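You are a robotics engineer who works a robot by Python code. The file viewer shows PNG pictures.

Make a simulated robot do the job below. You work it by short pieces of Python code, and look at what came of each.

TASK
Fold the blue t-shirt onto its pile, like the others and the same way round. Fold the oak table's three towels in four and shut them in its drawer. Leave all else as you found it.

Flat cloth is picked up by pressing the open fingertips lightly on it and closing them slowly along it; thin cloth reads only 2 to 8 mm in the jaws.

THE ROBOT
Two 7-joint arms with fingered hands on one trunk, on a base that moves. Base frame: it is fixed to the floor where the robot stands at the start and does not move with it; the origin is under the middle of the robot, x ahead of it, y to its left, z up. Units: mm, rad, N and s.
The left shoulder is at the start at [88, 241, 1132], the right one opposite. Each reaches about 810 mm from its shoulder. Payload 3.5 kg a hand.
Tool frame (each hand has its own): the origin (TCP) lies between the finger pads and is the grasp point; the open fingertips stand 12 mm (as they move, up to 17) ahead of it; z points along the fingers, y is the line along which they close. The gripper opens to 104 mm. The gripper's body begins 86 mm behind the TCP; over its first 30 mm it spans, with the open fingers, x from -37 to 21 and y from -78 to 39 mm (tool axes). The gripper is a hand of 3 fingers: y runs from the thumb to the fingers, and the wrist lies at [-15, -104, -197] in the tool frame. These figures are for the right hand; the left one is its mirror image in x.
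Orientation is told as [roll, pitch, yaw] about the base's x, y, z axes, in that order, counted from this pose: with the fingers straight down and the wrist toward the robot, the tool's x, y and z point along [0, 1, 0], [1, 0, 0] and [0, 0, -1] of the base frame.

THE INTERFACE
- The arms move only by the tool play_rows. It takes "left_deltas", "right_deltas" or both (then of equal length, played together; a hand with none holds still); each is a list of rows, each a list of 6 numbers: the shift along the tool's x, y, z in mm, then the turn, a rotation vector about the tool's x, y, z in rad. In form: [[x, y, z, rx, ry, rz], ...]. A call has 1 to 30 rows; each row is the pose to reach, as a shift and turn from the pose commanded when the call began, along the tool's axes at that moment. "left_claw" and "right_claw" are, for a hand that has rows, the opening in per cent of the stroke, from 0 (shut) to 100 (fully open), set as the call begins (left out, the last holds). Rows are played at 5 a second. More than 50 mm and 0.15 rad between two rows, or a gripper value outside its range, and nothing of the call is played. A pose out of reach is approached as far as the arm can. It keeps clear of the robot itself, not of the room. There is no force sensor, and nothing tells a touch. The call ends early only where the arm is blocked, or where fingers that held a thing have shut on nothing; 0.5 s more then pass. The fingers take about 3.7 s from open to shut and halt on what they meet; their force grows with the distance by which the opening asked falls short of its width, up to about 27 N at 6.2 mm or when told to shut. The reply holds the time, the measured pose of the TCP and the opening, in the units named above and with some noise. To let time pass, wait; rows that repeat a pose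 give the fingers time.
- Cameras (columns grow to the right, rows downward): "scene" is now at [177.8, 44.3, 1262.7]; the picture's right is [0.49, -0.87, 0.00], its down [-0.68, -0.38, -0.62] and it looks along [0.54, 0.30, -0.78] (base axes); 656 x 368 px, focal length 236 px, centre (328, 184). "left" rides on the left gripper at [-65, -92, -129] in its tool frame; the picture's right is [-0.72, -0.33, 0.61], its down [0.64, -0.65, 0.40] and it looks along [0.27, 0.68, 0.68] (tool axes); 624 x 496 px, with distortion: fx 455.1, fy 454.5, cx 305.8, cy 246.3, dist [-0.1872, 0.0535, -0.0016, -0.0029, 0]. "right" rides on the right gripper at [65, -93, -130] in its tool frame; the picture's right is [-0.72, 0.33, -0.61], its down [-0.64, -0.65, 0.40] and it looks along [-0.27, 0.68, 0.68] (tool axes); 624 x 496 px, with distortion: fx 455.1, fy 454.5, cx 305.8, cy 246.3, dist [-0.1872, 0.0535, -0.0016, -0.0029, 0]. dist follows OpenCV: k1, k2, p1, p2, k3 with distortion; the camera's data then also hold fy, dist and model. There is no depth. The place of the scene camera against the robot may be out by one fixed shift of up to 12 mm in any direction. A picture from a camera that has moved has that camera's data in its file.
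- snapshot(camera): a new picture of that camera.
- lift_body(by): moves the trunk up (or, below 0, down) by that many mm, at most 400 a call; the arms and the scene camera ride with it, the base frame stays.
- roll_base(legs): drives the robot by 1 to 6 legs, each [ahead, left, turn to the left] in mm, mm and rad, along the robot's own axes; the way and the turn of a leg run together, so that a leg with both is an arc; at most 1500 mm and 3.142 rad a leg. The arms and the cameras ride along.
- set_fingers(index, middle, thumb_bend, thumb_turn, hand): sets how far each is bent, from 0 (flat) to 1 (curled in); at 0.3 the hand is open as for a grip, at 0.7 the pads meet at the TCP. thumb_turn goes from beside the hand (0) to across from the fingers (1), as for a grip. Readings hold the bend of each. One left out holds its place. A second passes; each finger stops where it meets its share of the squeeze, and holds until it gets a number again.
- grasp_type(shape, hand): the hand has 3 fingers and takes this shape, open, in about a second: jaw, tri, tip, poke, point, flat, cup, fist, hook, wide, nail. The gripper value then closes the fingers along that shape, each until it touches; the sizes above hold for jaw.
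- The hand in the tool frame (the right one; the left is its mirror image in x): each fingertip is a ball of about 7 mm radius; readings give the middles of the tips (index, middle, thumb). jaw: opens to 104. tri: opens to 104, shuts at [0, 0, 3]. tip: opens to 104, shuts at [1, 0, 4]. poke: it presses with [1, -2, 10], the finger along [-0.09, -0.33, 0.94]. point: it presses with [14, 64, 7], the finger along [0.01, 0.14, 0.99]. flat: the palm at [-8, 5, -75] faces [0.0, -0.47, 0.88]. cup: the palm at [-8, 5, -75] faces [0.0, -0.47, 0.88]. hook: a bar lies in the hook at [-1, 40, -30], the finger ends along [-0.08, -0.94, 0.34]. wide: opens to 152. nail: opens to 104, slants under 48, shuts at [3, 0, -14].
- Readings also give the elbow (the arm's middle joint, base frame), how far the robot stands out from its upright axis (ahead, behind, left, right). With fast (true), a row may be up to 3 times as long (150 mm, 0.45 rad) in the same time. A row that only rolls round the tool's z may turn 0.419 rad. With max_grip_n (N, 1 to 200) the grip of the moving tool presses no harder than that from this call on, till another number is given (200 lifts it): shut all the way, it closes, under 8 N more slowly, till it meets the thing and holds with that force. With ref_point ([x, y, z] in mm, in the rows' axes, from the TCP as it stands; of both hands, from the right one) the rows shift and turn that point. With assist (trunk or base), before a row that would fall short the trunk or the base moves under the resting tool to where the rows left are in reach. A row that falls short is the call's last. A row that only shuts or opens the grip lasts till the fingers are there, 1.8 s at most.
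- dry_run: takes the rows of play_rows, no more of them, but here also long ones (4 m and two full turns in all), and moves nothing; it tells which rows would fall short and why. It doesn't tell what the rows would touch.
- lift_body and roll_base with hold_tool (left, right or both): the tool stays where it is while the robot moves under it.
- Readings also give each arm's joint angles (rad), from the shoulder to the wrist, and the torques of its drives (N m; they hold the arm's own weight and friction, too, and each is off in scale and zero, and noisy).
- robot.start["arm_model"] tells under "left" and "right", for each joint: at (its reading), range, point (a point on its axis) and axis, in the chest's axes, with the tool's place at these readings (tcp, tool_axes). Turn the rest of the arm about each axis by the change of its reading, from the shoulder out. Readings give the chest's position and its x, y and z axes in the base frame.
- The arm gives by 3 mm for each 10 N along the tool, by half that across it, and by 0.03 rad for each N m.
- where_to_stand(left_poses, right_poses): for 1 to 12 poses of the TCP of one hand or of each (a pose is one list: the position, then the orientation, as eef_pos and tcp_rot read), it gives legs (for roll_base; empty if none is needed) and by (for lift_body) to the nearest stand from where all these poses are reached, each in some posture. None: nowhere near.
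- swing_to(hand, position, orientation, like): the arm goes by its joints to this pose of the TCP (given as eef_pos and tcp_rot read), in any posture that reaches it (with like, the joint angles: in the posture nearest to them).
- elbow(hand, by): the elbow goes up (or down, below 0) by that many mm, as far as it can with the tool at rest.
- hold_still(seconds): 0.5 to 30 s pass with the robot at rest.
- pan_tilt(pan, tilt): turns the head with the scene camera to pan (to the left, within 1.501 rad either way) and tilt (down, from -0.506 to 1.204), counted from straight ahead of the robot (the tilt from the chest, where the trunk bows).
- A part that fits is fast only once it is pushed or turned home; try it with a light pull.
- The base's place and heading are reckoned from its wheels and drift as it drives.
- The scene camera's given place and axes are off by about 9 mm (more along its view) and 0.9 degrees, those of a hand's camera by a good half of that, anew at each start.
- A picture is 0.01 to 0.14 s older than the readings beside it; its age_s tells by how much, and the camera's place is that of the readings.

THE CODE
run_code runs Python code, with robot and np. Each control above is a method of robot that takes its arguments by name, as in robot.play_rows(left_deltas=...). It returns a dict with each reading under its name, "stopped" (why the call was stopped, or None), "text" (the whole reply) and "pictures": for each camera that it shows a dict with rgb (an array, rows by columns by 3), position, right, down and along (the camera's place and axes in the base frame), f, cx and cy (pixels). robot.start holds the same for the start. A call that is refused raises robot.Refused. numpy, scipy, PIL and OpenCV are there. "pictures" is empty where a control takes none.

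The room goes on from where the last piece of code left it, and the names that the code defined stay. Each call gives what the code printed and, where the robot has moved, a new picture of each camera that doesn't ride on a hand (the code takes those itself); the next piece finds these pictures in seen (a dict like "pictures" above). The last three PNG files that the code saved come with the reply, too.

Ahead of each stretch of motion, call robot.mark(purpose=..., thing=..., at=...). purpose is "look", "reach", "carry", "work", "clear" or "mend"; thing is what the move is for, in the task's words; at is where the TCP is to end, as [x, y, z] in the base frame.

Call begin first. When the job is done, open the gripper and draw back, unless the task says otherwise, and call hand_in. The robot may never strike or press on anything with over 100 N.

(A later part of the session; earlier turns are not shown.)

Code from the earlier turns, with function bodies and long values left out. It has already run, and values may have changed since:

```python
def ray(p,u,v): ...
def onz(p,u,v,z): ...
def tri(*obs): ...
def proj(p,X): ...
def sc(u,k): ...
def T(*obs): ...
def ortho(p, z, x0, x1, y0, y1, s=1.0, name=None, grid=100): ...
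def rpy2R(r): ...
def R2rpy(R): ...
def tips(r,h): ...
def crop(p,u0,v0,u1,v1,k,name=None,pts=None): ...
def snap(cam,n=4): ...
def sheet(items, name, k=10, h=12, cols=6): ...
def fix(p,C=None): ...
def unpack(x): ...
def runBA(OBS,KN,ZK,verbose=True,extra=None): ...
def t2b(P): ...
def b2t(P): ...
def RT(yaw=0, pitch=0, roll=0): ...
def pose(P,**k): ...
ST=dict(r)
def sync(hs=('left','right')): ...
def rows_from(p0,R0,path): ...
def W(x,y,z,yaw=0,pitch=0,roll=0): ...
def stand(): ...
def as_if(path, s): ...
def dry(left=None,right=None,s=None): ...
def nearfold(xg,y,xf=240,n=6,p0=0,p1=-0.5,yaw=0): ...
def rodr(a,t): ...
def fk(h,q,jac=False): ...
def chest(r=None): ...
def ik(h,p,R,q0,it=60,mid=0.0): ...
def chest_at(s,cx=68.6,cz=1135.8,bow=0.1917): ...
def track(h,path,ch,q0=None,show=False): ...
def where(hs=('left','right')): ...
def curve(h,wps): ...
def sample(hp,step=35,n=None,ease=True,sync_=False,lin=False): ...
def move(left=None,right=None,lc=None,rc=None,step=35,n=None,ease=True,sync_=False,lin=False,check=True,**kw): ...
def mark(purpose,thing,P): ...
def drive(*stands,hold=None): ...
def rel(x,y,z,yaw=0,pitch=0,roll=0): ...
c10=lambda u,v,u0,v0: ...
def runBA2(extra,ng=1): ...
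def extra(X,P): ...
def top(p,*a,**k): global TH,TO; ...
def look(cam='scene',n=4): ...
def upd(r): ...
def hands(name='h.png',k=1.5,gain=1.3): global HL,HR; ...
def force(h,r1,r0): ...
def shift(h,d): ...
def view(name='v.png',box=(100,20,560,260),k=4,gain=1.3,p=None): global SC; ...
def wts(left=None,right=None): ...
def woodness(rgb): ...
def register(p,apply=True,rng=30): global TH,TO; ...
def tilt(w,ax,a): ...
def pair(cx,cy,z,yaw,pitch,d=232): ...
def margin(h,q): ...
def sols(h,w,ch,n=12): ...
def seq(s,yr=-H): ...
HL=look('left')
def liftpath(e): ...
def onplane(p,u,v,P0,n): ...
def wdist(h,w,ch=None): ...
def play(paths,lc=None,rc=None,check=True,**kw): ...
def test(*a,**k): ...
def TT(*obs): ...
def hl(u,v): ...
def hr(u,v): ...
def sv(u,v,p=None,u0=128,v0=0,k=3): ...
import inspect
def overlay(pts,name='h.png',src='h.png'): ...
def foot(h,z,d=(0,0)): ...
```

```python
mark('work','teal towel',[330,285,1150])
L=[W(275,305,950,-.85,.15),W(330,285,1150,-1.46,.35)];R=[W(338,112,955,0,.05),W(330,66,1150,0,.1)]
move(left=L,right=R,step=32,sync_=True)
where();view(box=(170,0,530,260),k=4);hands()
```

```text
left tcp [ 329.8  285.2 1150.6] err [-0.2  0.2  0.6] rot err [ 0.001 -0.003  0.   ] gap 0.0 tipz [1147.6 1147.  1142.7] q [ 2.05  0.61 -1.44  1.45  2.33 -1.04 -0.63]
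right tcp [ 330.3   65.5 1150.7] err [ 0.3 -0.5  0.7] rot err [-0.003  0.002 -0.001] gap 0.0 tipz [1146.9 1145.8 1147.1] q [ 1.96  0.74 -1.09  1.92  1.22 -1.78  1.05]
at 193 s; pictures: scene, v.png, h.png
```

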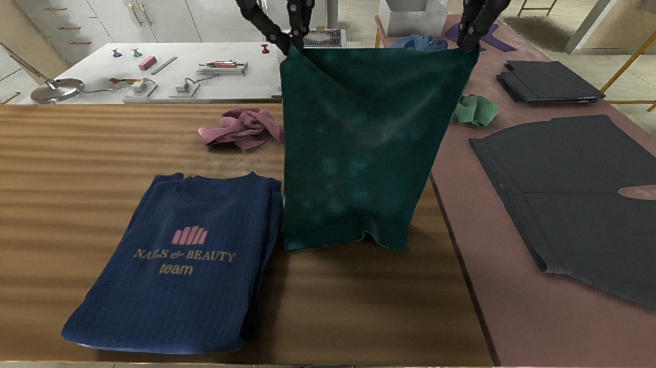

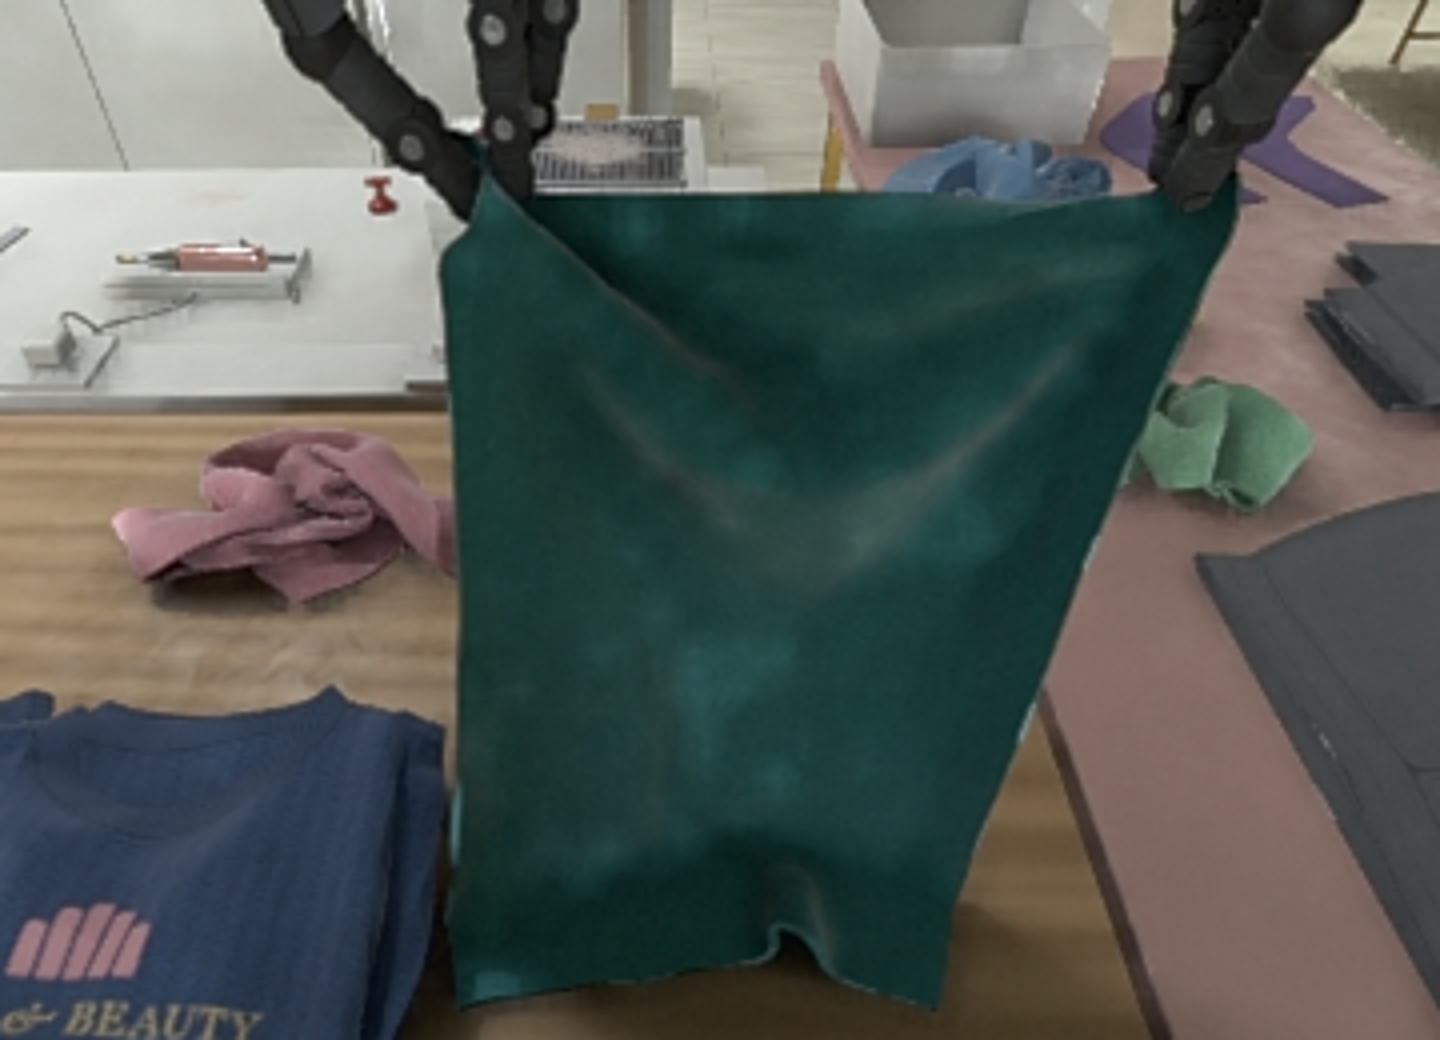

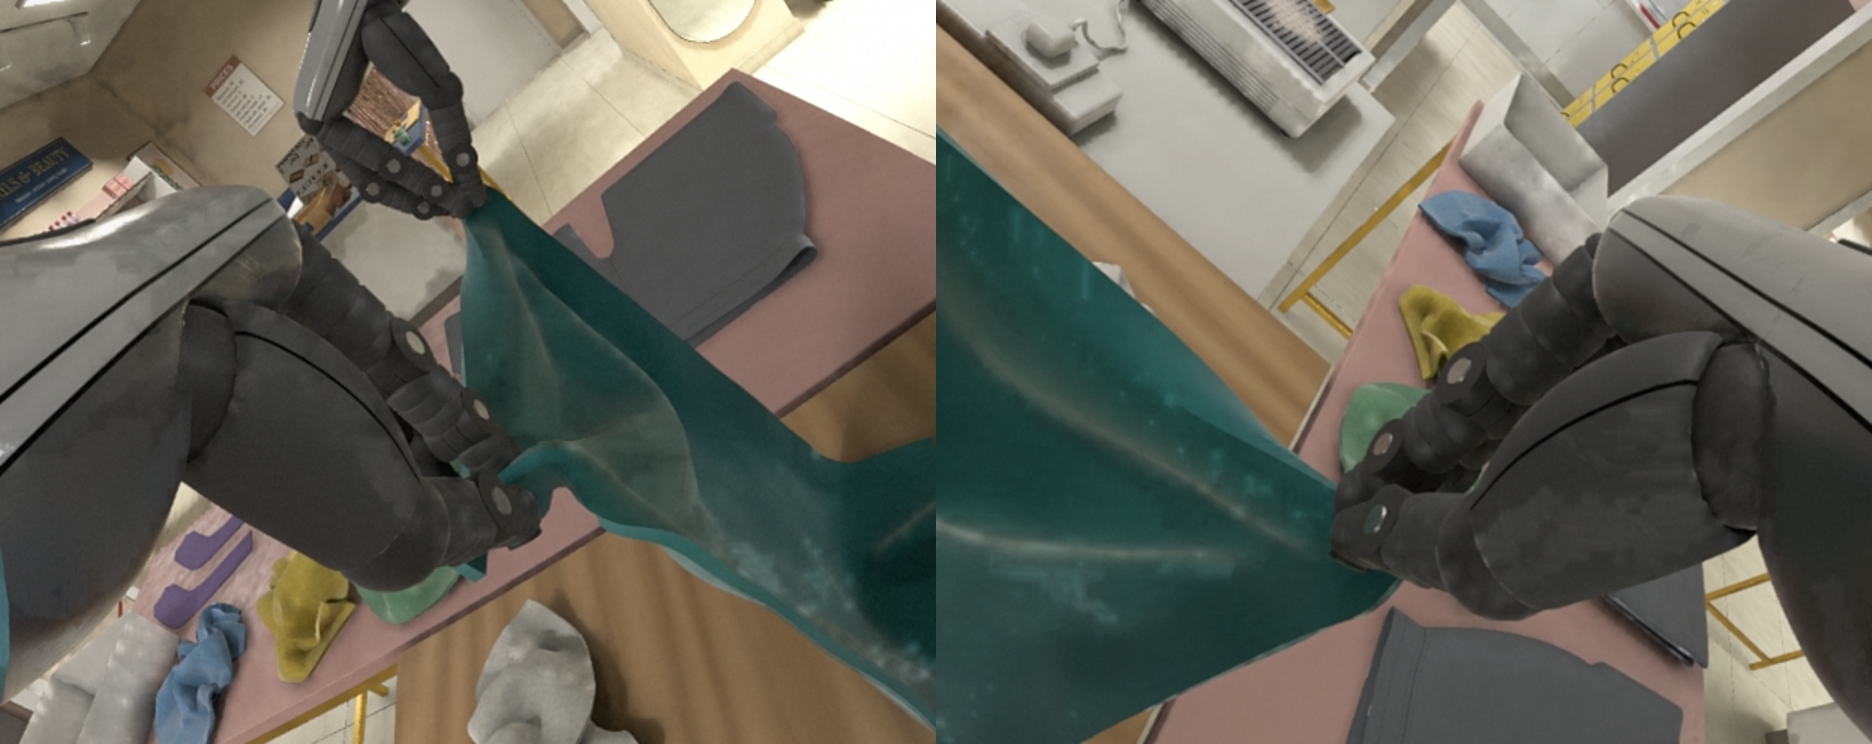

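```python
f=fix(SC);print('cam',b2t(f['position']).round())
for n,(u,v) in dict(bl=(461,1006),br=(937,1008),pleatL=(765,960),pleatR=(835,978),l1=(450,920),r1=(952,910)).items():
    print(n,b2t(onz(f,*sv(u,v,SC,170,0,4)[1:],804)).round())
n_=t2b([1,0,0])-t2b([0,0,0])
for n,(u,v) in dict(tl=(441,262),tr=(1238,180),topmid=(800,193),l2=(460,620),r2=(1085,570),l3=(455,800),r3=(1000,790)).items():
    print(n,[b2t(onplane(f,*sv(u,v,SC,170,0,4)[1:],t2b([x,0,0]),n_)).round() for x in(310,330)])
print('br',TT(sv(937,1008,SC,170,0,4),hl(935,436)))
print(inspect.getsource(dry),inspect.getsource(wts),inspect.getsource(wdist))
```

```text
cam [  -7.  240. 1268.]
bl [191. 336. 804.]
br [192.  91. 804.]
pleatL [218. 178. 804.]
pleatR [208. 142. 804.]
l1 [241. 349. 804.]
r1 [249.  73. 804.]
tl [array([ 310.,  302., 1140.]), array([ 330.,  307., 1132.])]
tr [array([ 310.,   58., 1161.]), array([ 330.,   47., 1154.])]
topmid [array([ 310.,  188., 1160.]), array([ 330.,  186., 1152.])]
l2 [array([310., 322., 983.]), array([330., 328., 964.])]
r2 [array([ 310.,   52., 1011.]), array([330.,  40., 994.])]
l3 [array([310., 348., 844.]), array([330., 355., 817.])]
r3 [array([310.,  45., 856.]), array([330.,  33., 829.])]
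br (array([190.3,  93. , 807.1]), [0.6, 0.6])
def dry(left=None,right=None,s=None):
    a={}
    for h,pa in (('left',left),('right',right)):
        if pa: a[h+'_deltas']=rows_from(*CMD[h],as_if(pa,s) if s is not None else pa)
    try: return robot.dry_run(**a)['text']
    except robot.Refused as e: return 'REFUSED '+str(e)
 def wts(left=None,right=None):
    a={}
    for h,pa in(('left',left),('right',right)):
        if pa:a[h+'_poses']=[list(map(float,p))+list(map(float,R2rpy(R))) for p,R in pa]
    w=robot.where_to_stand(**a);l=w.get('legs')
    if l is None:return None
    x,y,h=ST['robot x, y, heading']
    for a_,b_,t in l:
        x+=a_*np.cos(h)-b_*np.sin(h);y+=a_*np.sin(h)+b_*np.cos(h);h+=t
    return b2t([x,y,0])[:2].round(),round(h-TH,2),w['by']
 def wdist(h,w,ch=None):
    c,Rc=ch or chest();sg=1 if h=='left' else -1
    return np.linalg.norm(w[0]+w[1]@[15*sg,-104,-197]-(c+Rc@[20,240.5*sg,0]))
at 193 s; pictures: none, as the robot has not moved
```

```python
L=[W(300,275,1235,-1.46,.4),W(200,263,1285,-1.46,.45)];R=[W(300,56,1235,0,.25),W(200,44,1285,0,.35)]
ok=test(left=L,right=R,sync_=True);print(ok)
s=(-365,200,0)
Ld=[W(35,263,1285,-1.46,.45),W(150,263,1140,-1.46,.4),W(275,263,1020,-1.46,.3),W(150,270,950,-1.3,.2),W(45,280,830,-1.2,.1)]
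Rd=[W(35,44,1285,0,.35),W(150,44,1140,0,.3),W(275,44,1020,0,.2),W(150,44,950,0,0),W(40,44,830,0,-.25)]
print(dry(Ld,Rd,s))
```

```text
True
every row is in reach
left fingertips at the last pose, as now bent (base frame): [[743.0, 374.0, 827.0], [755.0, 386.0, 827.0], [737.0, 389.0, 826.0]]
right fingertips at the last pose, as now bent (base frame): [[805.0, 154.0, 827.0], [813.0, 141.0, 824.0], [800.0, 148.0, 829.0]]
at 193 s; pictures: scene
```

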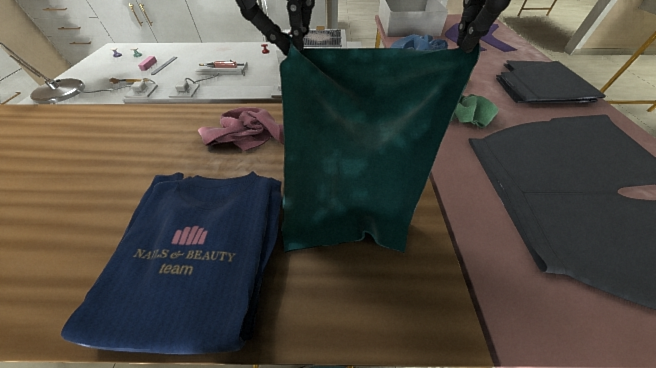

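```python
mark('work','teal towel',[35,263,1285])
L=[W(290,283,1235,-1.46,.4),W(200,283,1285,-1.46,.45)];R=[W(290,64,1235,0,.25),W(200,64,1285,0,.35)]
move(left=L,right=R,sync_=True,step=30)
x,y,h=stand();drive((x-165,y-20,0))
view(box=(100,0,556,368),k=3);hands();where()
```

```text
stand [-361.588  231.727    0.004]
left tcp [  39.6  262.6 1285.1] err [0. 0. 0.] rot err [0. 0. 0.] gap 0.0 tipz [1282.1 1281.3 1275.8] q [ 2.33  0.74 -1.32  1.73  2.42 -1.02 -0.26]
right tcp [  40.2   43.2 1285. ] err [0. 0. 0.] rot err [0. 0. 0.] gap 0.0 tipz [1282.4 1281.2 1279.2] q [ 2.57  0.84 -1.19  2.1   1.58 -1.84  1.25]
at 198 s; pictures: scene, v.png, h.png
```

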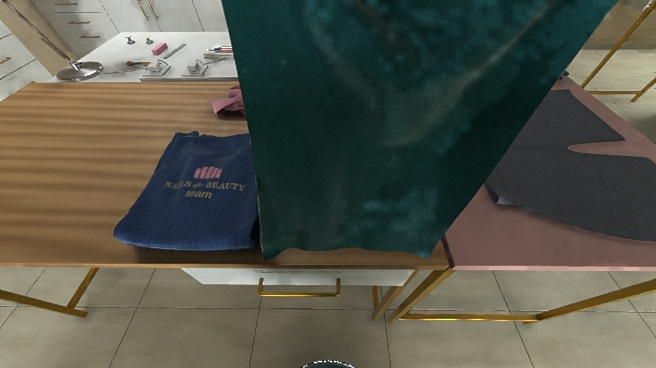

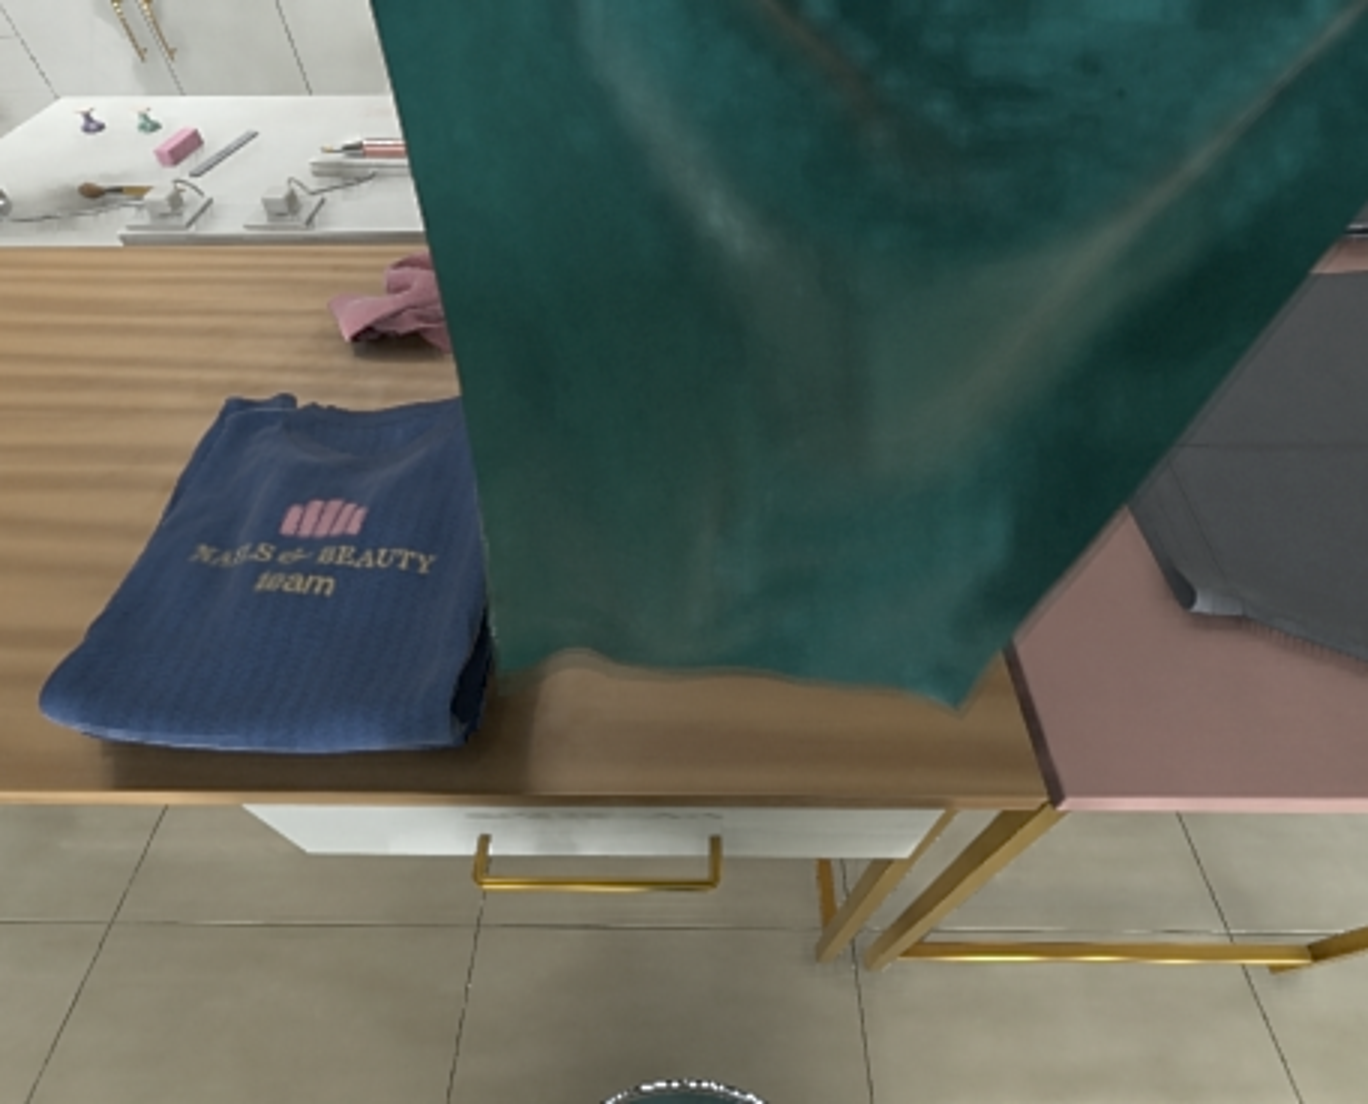

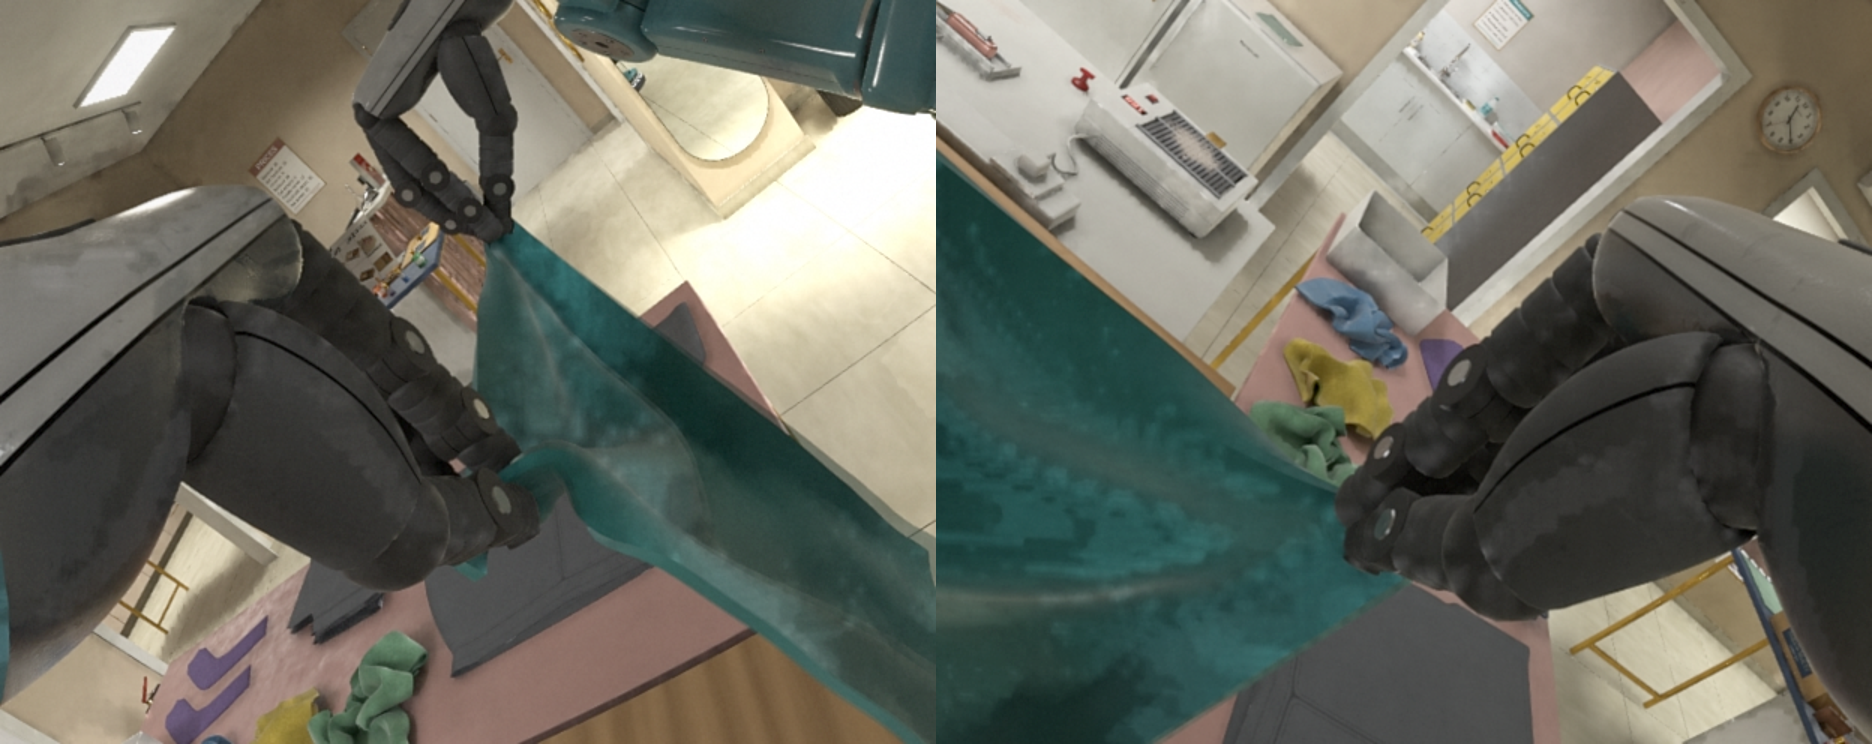

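```python
view(box=(220,150,500,300),k=5);register(SC);sync();hands()
print(np.round(ST['right_fingertips'],1),np.round(ST['left_fingertips'],1));where()
```

```text
reg [0.382  3.4077 0.0049] {'far': (41, -4.0), 'near': (40, -0.3), 'left': (4, -0.4), 'right': (1, -1.8)}
[[  6.   -1.6   2.2]
 [-12.2   2.9   5.1]
 [ -2.   -7.2   3.6]] [[ -5.8  -0.9   2.9]
 [ 10.6  -3.3   2.6]
 [ -2.1 -17.    2.2]]
left tcp [  39.4  260.5 1285.1] err [0. 0. 0.] rot err [0. 0. 0.] gap 0.0 tipz [1282.1 1281.3 1275.8] q [ 2.33  0.74 -1.32  1.73  2.42 -1.02 -0.26]
right tcp [  38.9   41.1 1285. ] err [0. 0. 0.] rot err [0. 0. 0.] gap 0.0 tipz [1282.4 1281.2 1279.2] q [ 2.57  0.84 -1.19  2.1   1.58 -1.84  1.25]
at 201 s; pictures: v.png, h.png
```

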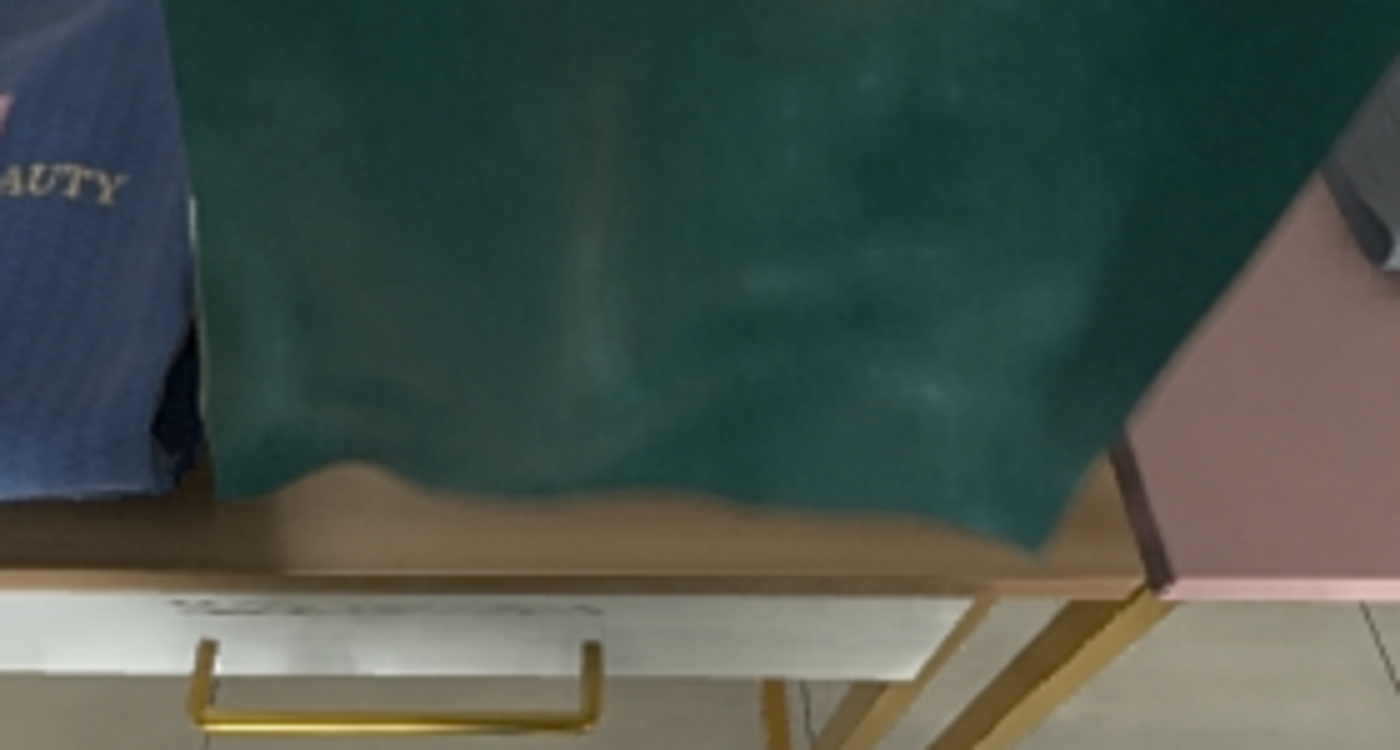

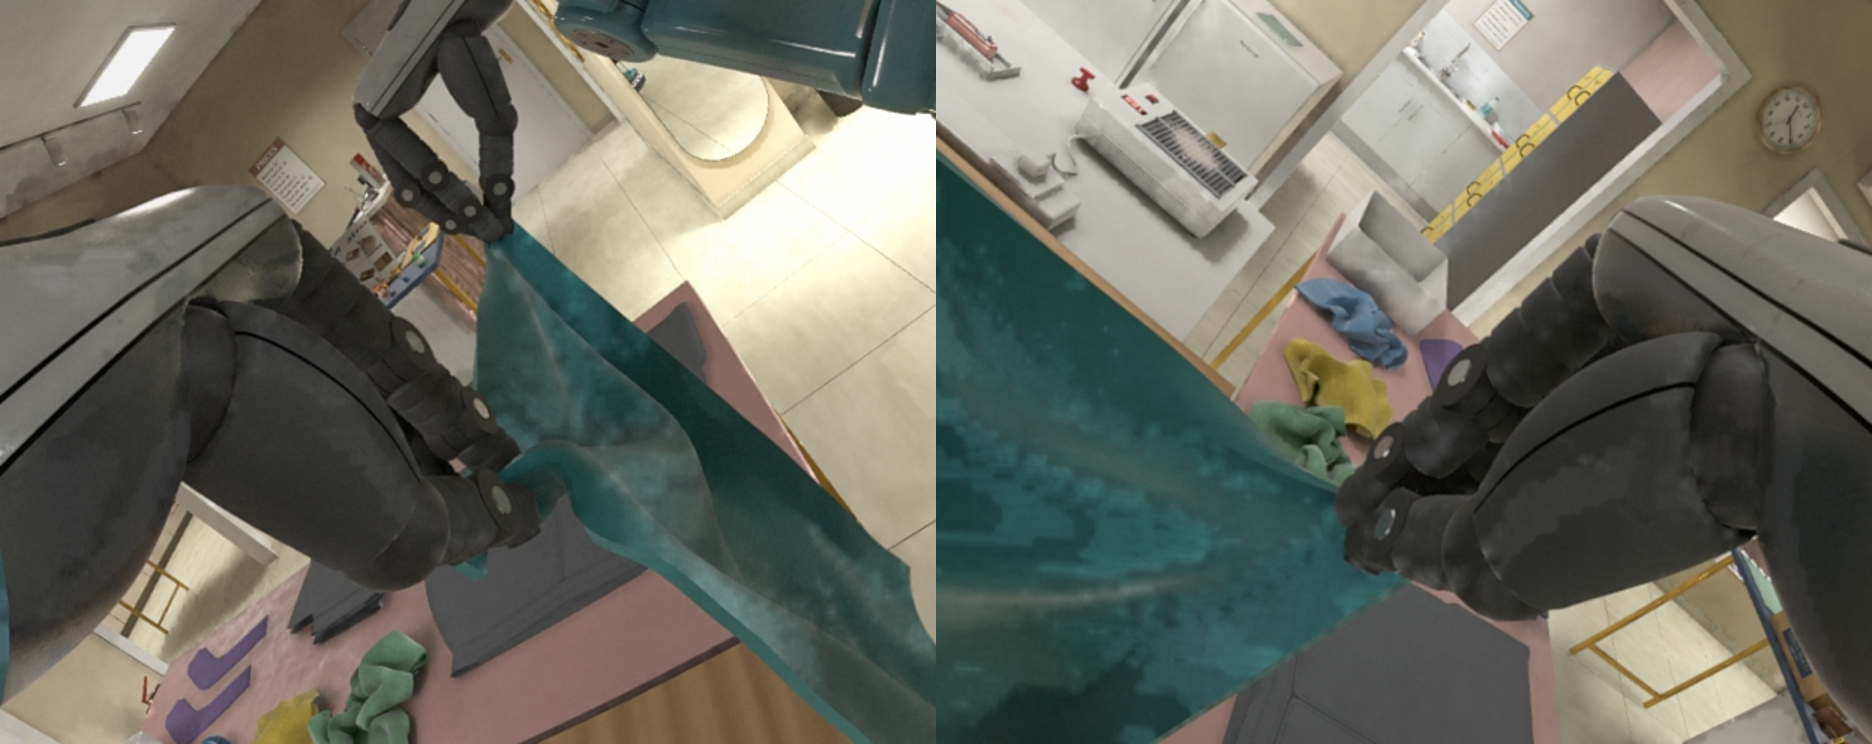

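```python
n_=t2b([1,0,0])-t2b([0,0,0])
def tealmask(p):
    r=p['rgb'].astype(float);return (r[...,1]>r[...,0]*1.35)&(r[...,1]>r[...,2]*.9)&(r[...,1]>15)
import time
for i in range(6):
    p=look('scene',1) if True else None
    m=tealmask(p);m[:200]=0
    cols=np.where(m.sum(0)>3)[0];low=np.array([np.where(m[:,c])[0].max() for c in cols])
    iL=np.argmax(low[:25]);iR=np.argmax(np.where(cols>380,low,0));f=fix(p)
    pts=[(cols[iL]-1,low[iL]),(340,low[cols==340][0]),(cols[iR],low[iR])]
    print(pts,[b2t(onz(f,u,v,815)).round()[:2] for u,v in pts]);time.sleep(.2)
print(b2t(f['position']))
```

```text
[(np.int64(262), np.int64(250)), (340, np.int64(367)), (np.int64(428), np.int64(268))] [array([ 29., 359.]), array([-158.,  205.]), array([-7., 33.])]
[(np.int64(262), np.int64(250)), (340, np.int64(367)), (np.int64(428), np.int64(268))] [array([ 29., 359.]), array([-158.,  205.]), array([-7., 33.])]
[(np.int64(262), np.int64(250)), (340, np.int64(367)), (np.int64(428), np.int64(268))] [array([ 29., 359.]), array([-158.,  205.]), array([-7., 33.])]
[(np.int64(262), np.int64(250)), (340, np.int64(367)), (np.int64(428), np.int64(268))] [array([ 29., 359.]), array([-158.,  205.]), array([-7., 33.])]
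[(np.int64(262), np.int64(250)), (340, np.int64(367)), (np.int64(428), np.int64(268))] [array([ 29., 359.]), array([-158.,  205.]), array([-7., 33.])]
[(np.int64(262), np.int64(250)), (340, np.int64(367)), (np.int64(429), np.int64(268))] [array([ 29., 359.]), array([-158.,  205.]), array([-7., 31.])]
[-168.1984  218.374  1269.5082]
at 202 s; pictures: none, as the robot has not moved
```

```python
view(box=(220,150,500,300),k=5);hands();crop(HL,450,280,624,496,4,'c.png')
```

```text
at 202 s; pictures: v.png, h.png, c.png
```

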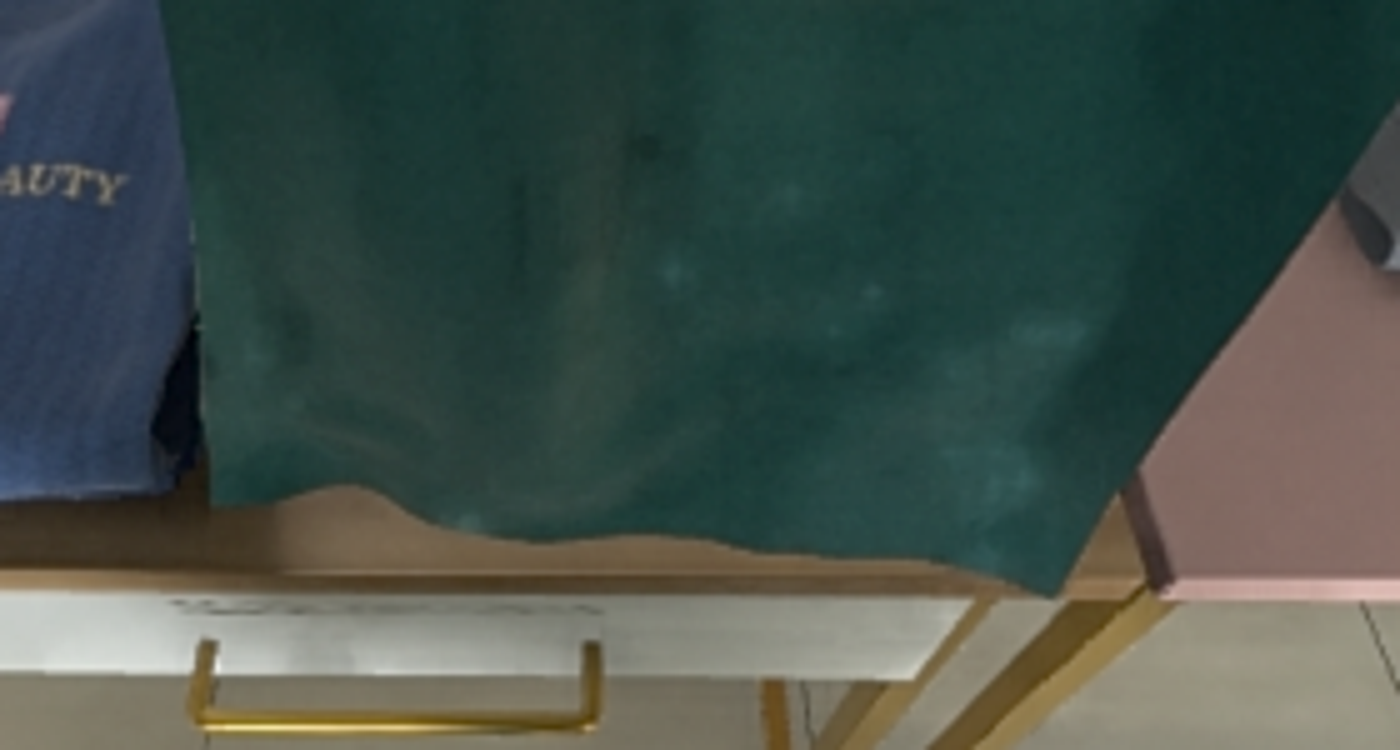

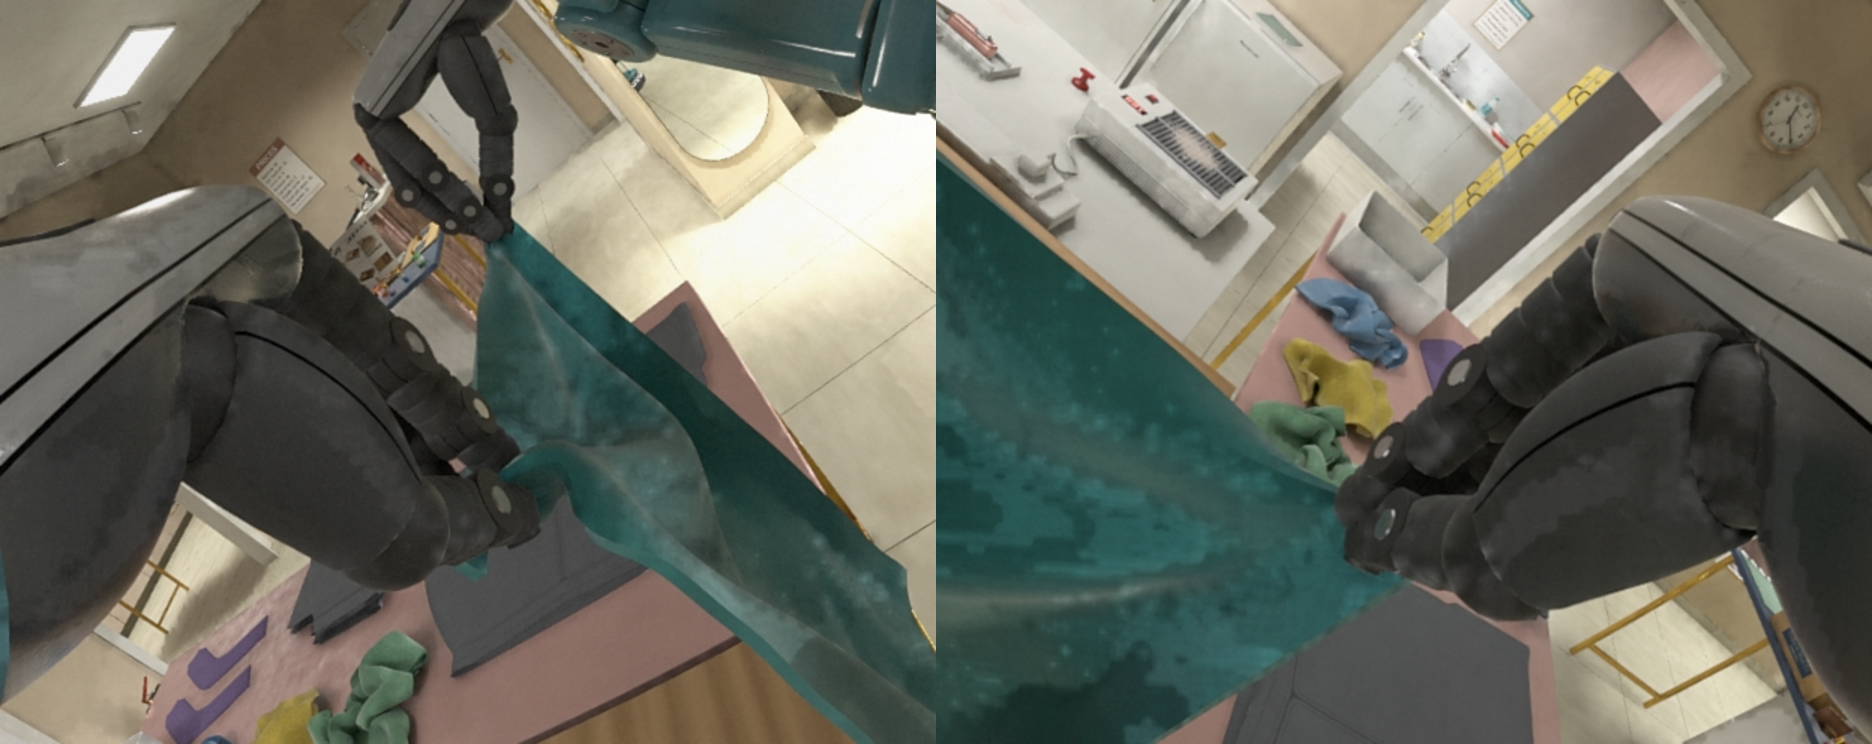

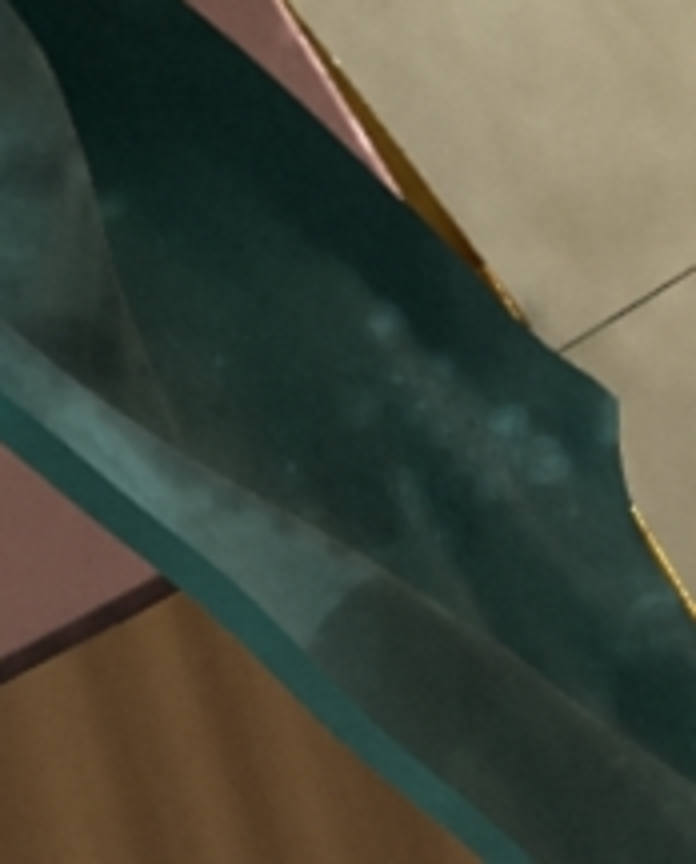

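```python
print(TT(sv(1058,597,SC,220,150,5),(HL,450+sc(619,4),280+sc(398,4))))
f=fix(SC)
for z in (830,845): print(z,[b2t(onz(f,*sv(u,v,SC,220,150,5)[1:],z)).round() for u,v in((212,506),(345,486),(530,542),(800,556),(1058,597))])
```

```text
(array([-26.4,  48.6, 864.6]), [0.6, 0.6])
830 [array([ 21., 354., 830.]), array([ 29., 303., 830.]), array([  6., 229., 830.]), array([  1., 127., 830.]), array([-14.,  34., 830.])]
845 [array([ 14., 349., 845.]), array([ 22., 300., 845.]), array([  0., 229., 845.]), array([ -4., 130., 845.]), array([-19.,  40., 845.])]
at 202 s; pictures: none, as the robot has not moved
```

```python
mark('work','teal towel',[270,250,1000])
L=[W(52,250,1250,-1.46,.45),W(68,250,1205,-1.46,.45),W(160,250,1112,-1.46,.4),W(268,250,1002,-1.46,.3)]
R=[W(52,31,1265,0,.35),W(68,31,1220,0,.33),W(160,31,1127,0,.25),W(268,31,1017,0,.15)]
move(left=L,right=R,sync_=True,step=24)
view(box=(200,40,500,290),k=4);hands();where();top(SC,804,-40,360,-60,420,2,'t.png',grid=20)
```

```text
left tcp [ 267.9  250.  1001.8] err [-0.1  0.  -0.2] rot err [ 0.002 -0.003 -0.004] gap 0.0 tipz [998.8 998.3 994.7] q [ 1.76  0.35 -1.46  0.95  2.28 -1.07 -1.02]
right tcp [ 268.2   31.3 1016.7] err [ 0.2  0.3 -0.3] rot err [-0.005  0.    -0.002] gap 0.0 tipz [1014.5 1013.2 1012. ] q [ 1.92  0.77 -1.57  1.76  1.01 -1.23  1.09]
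at 208 s; pictures: scene, v.png, h.png, t.png
```

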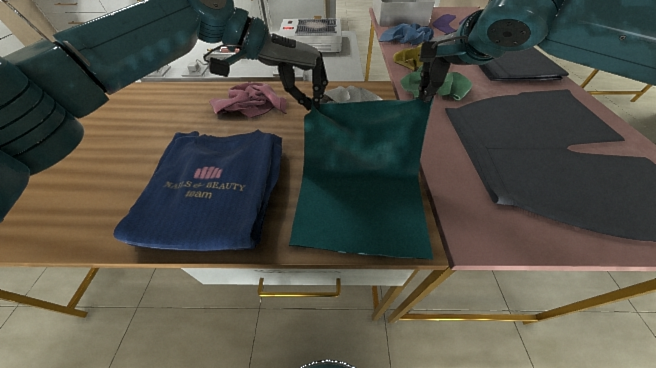

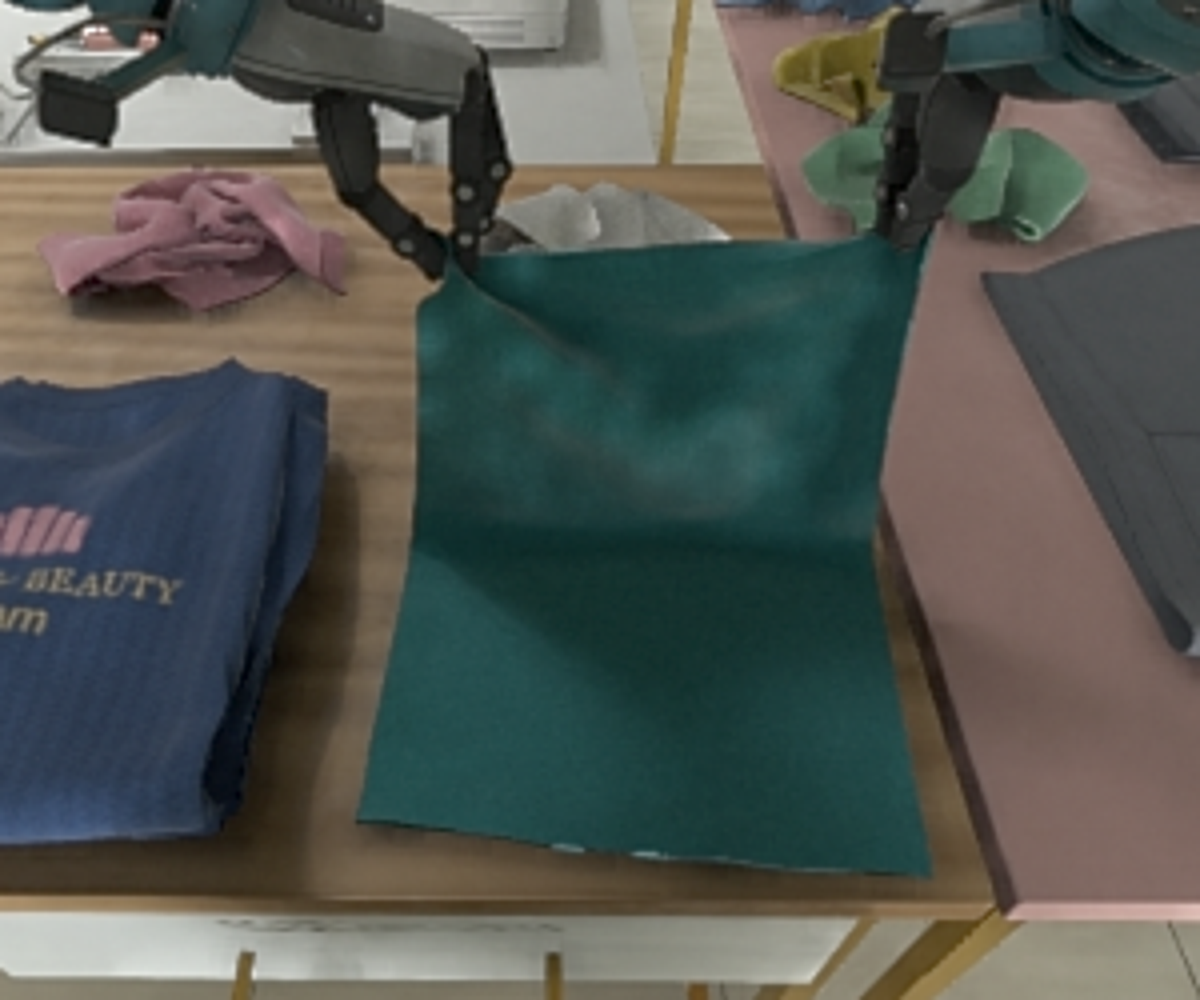

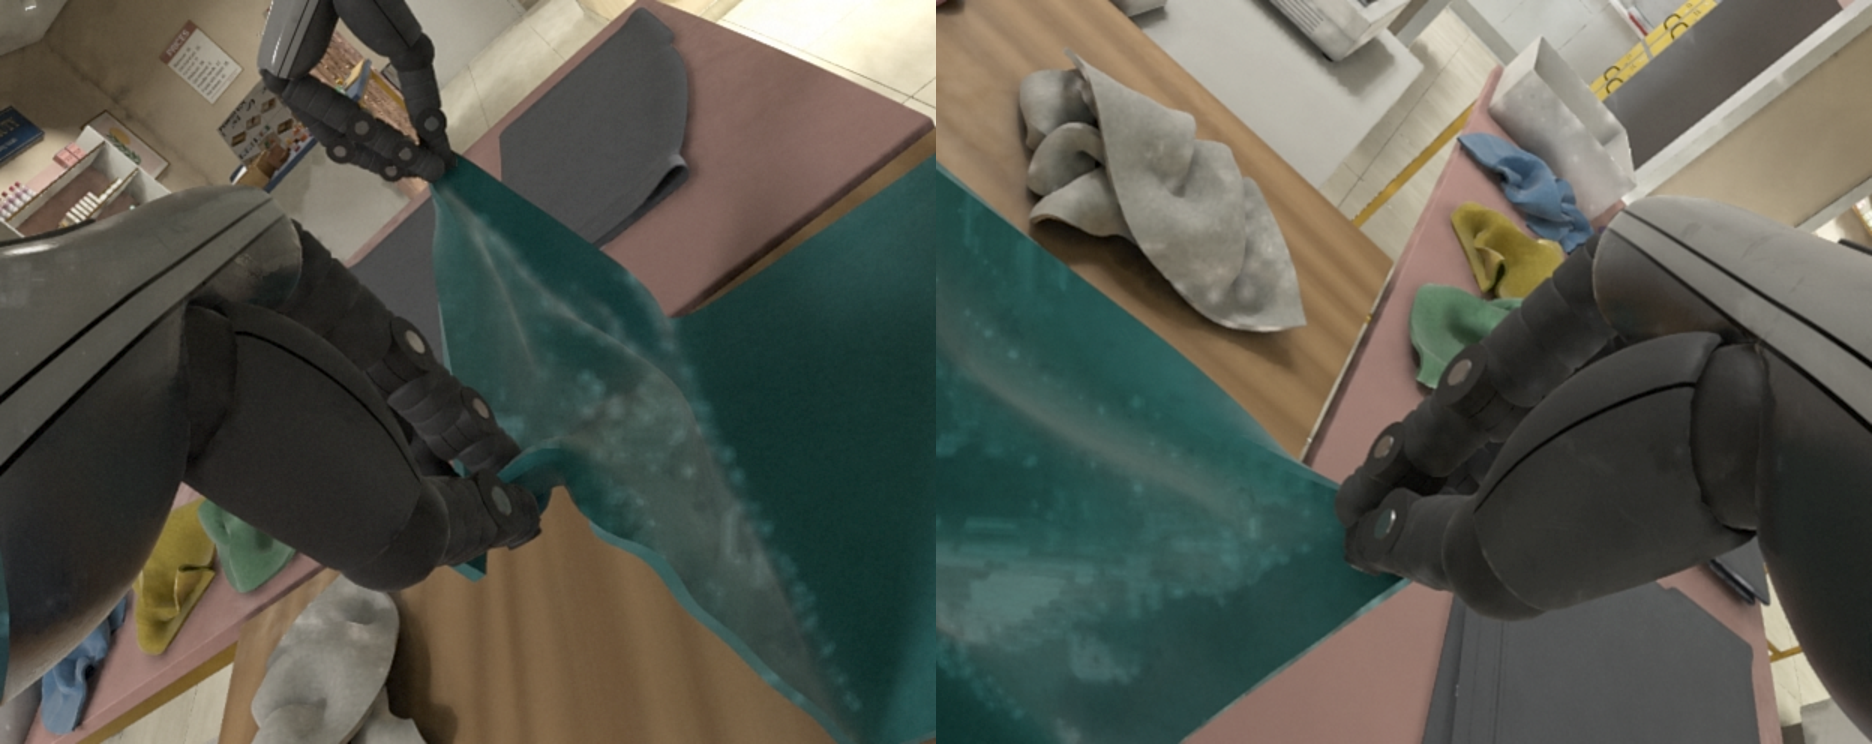

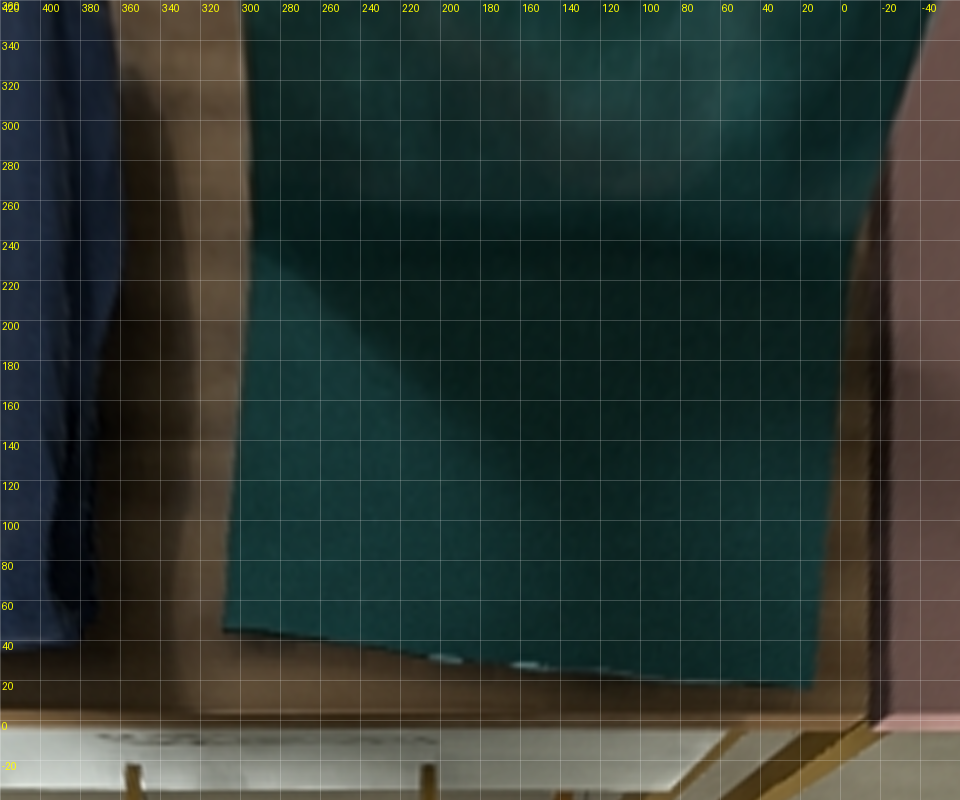

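```python
def TY(w,a): return tilt(w,[0,-1,0],a)   # fingers swing away from the robot
L=[TY(W(225,251,1000,-1.47,.3),.1),TY(W(160,253,945,-1.5,.25),.25),TY(W(95,256,872,-1.52,.2),.35),TY(W(66,257,834,-1.53,.15),.4)]
R=[W(205,32,1010,-.02,.1),W(132,34,945,-.05,0),W(60,37,868,-.08,-.12),W(28,38,826,-.08,-.18)]
print(b2t(L[-1][0]+L[-1][1]@[0,0,100]))
mark('work','teal towel',[28,38,826])
move(left=L,right=R,sync_=True,step=22)
view(box=(220,110,500,310),k=5);hands();where()
```

```text
[105.0659 242.0686 743.1655]
left tcp [ 65.8 256.9 834.1] err [-0.2 -0.1  0.1] rot err [-0.002 -0.001 -0.003] gap 0.0 tipz [829.1 836.6 828.3] q [ 1.51  0.77 -1.78  2.19  0.73 -0.56  0.08]
right tcp [ 27.6  38.1 826. ] err [-0.4  0.1  0. ] rot err [0.    0.    0.001] gap 0.0 tipz [824.6 821.  823.7] q [ 1.58  0.96 -1.79  2.44  0.75 -1.45  1.67]
at 212 s; pictures: scene, v.png, h.png
```

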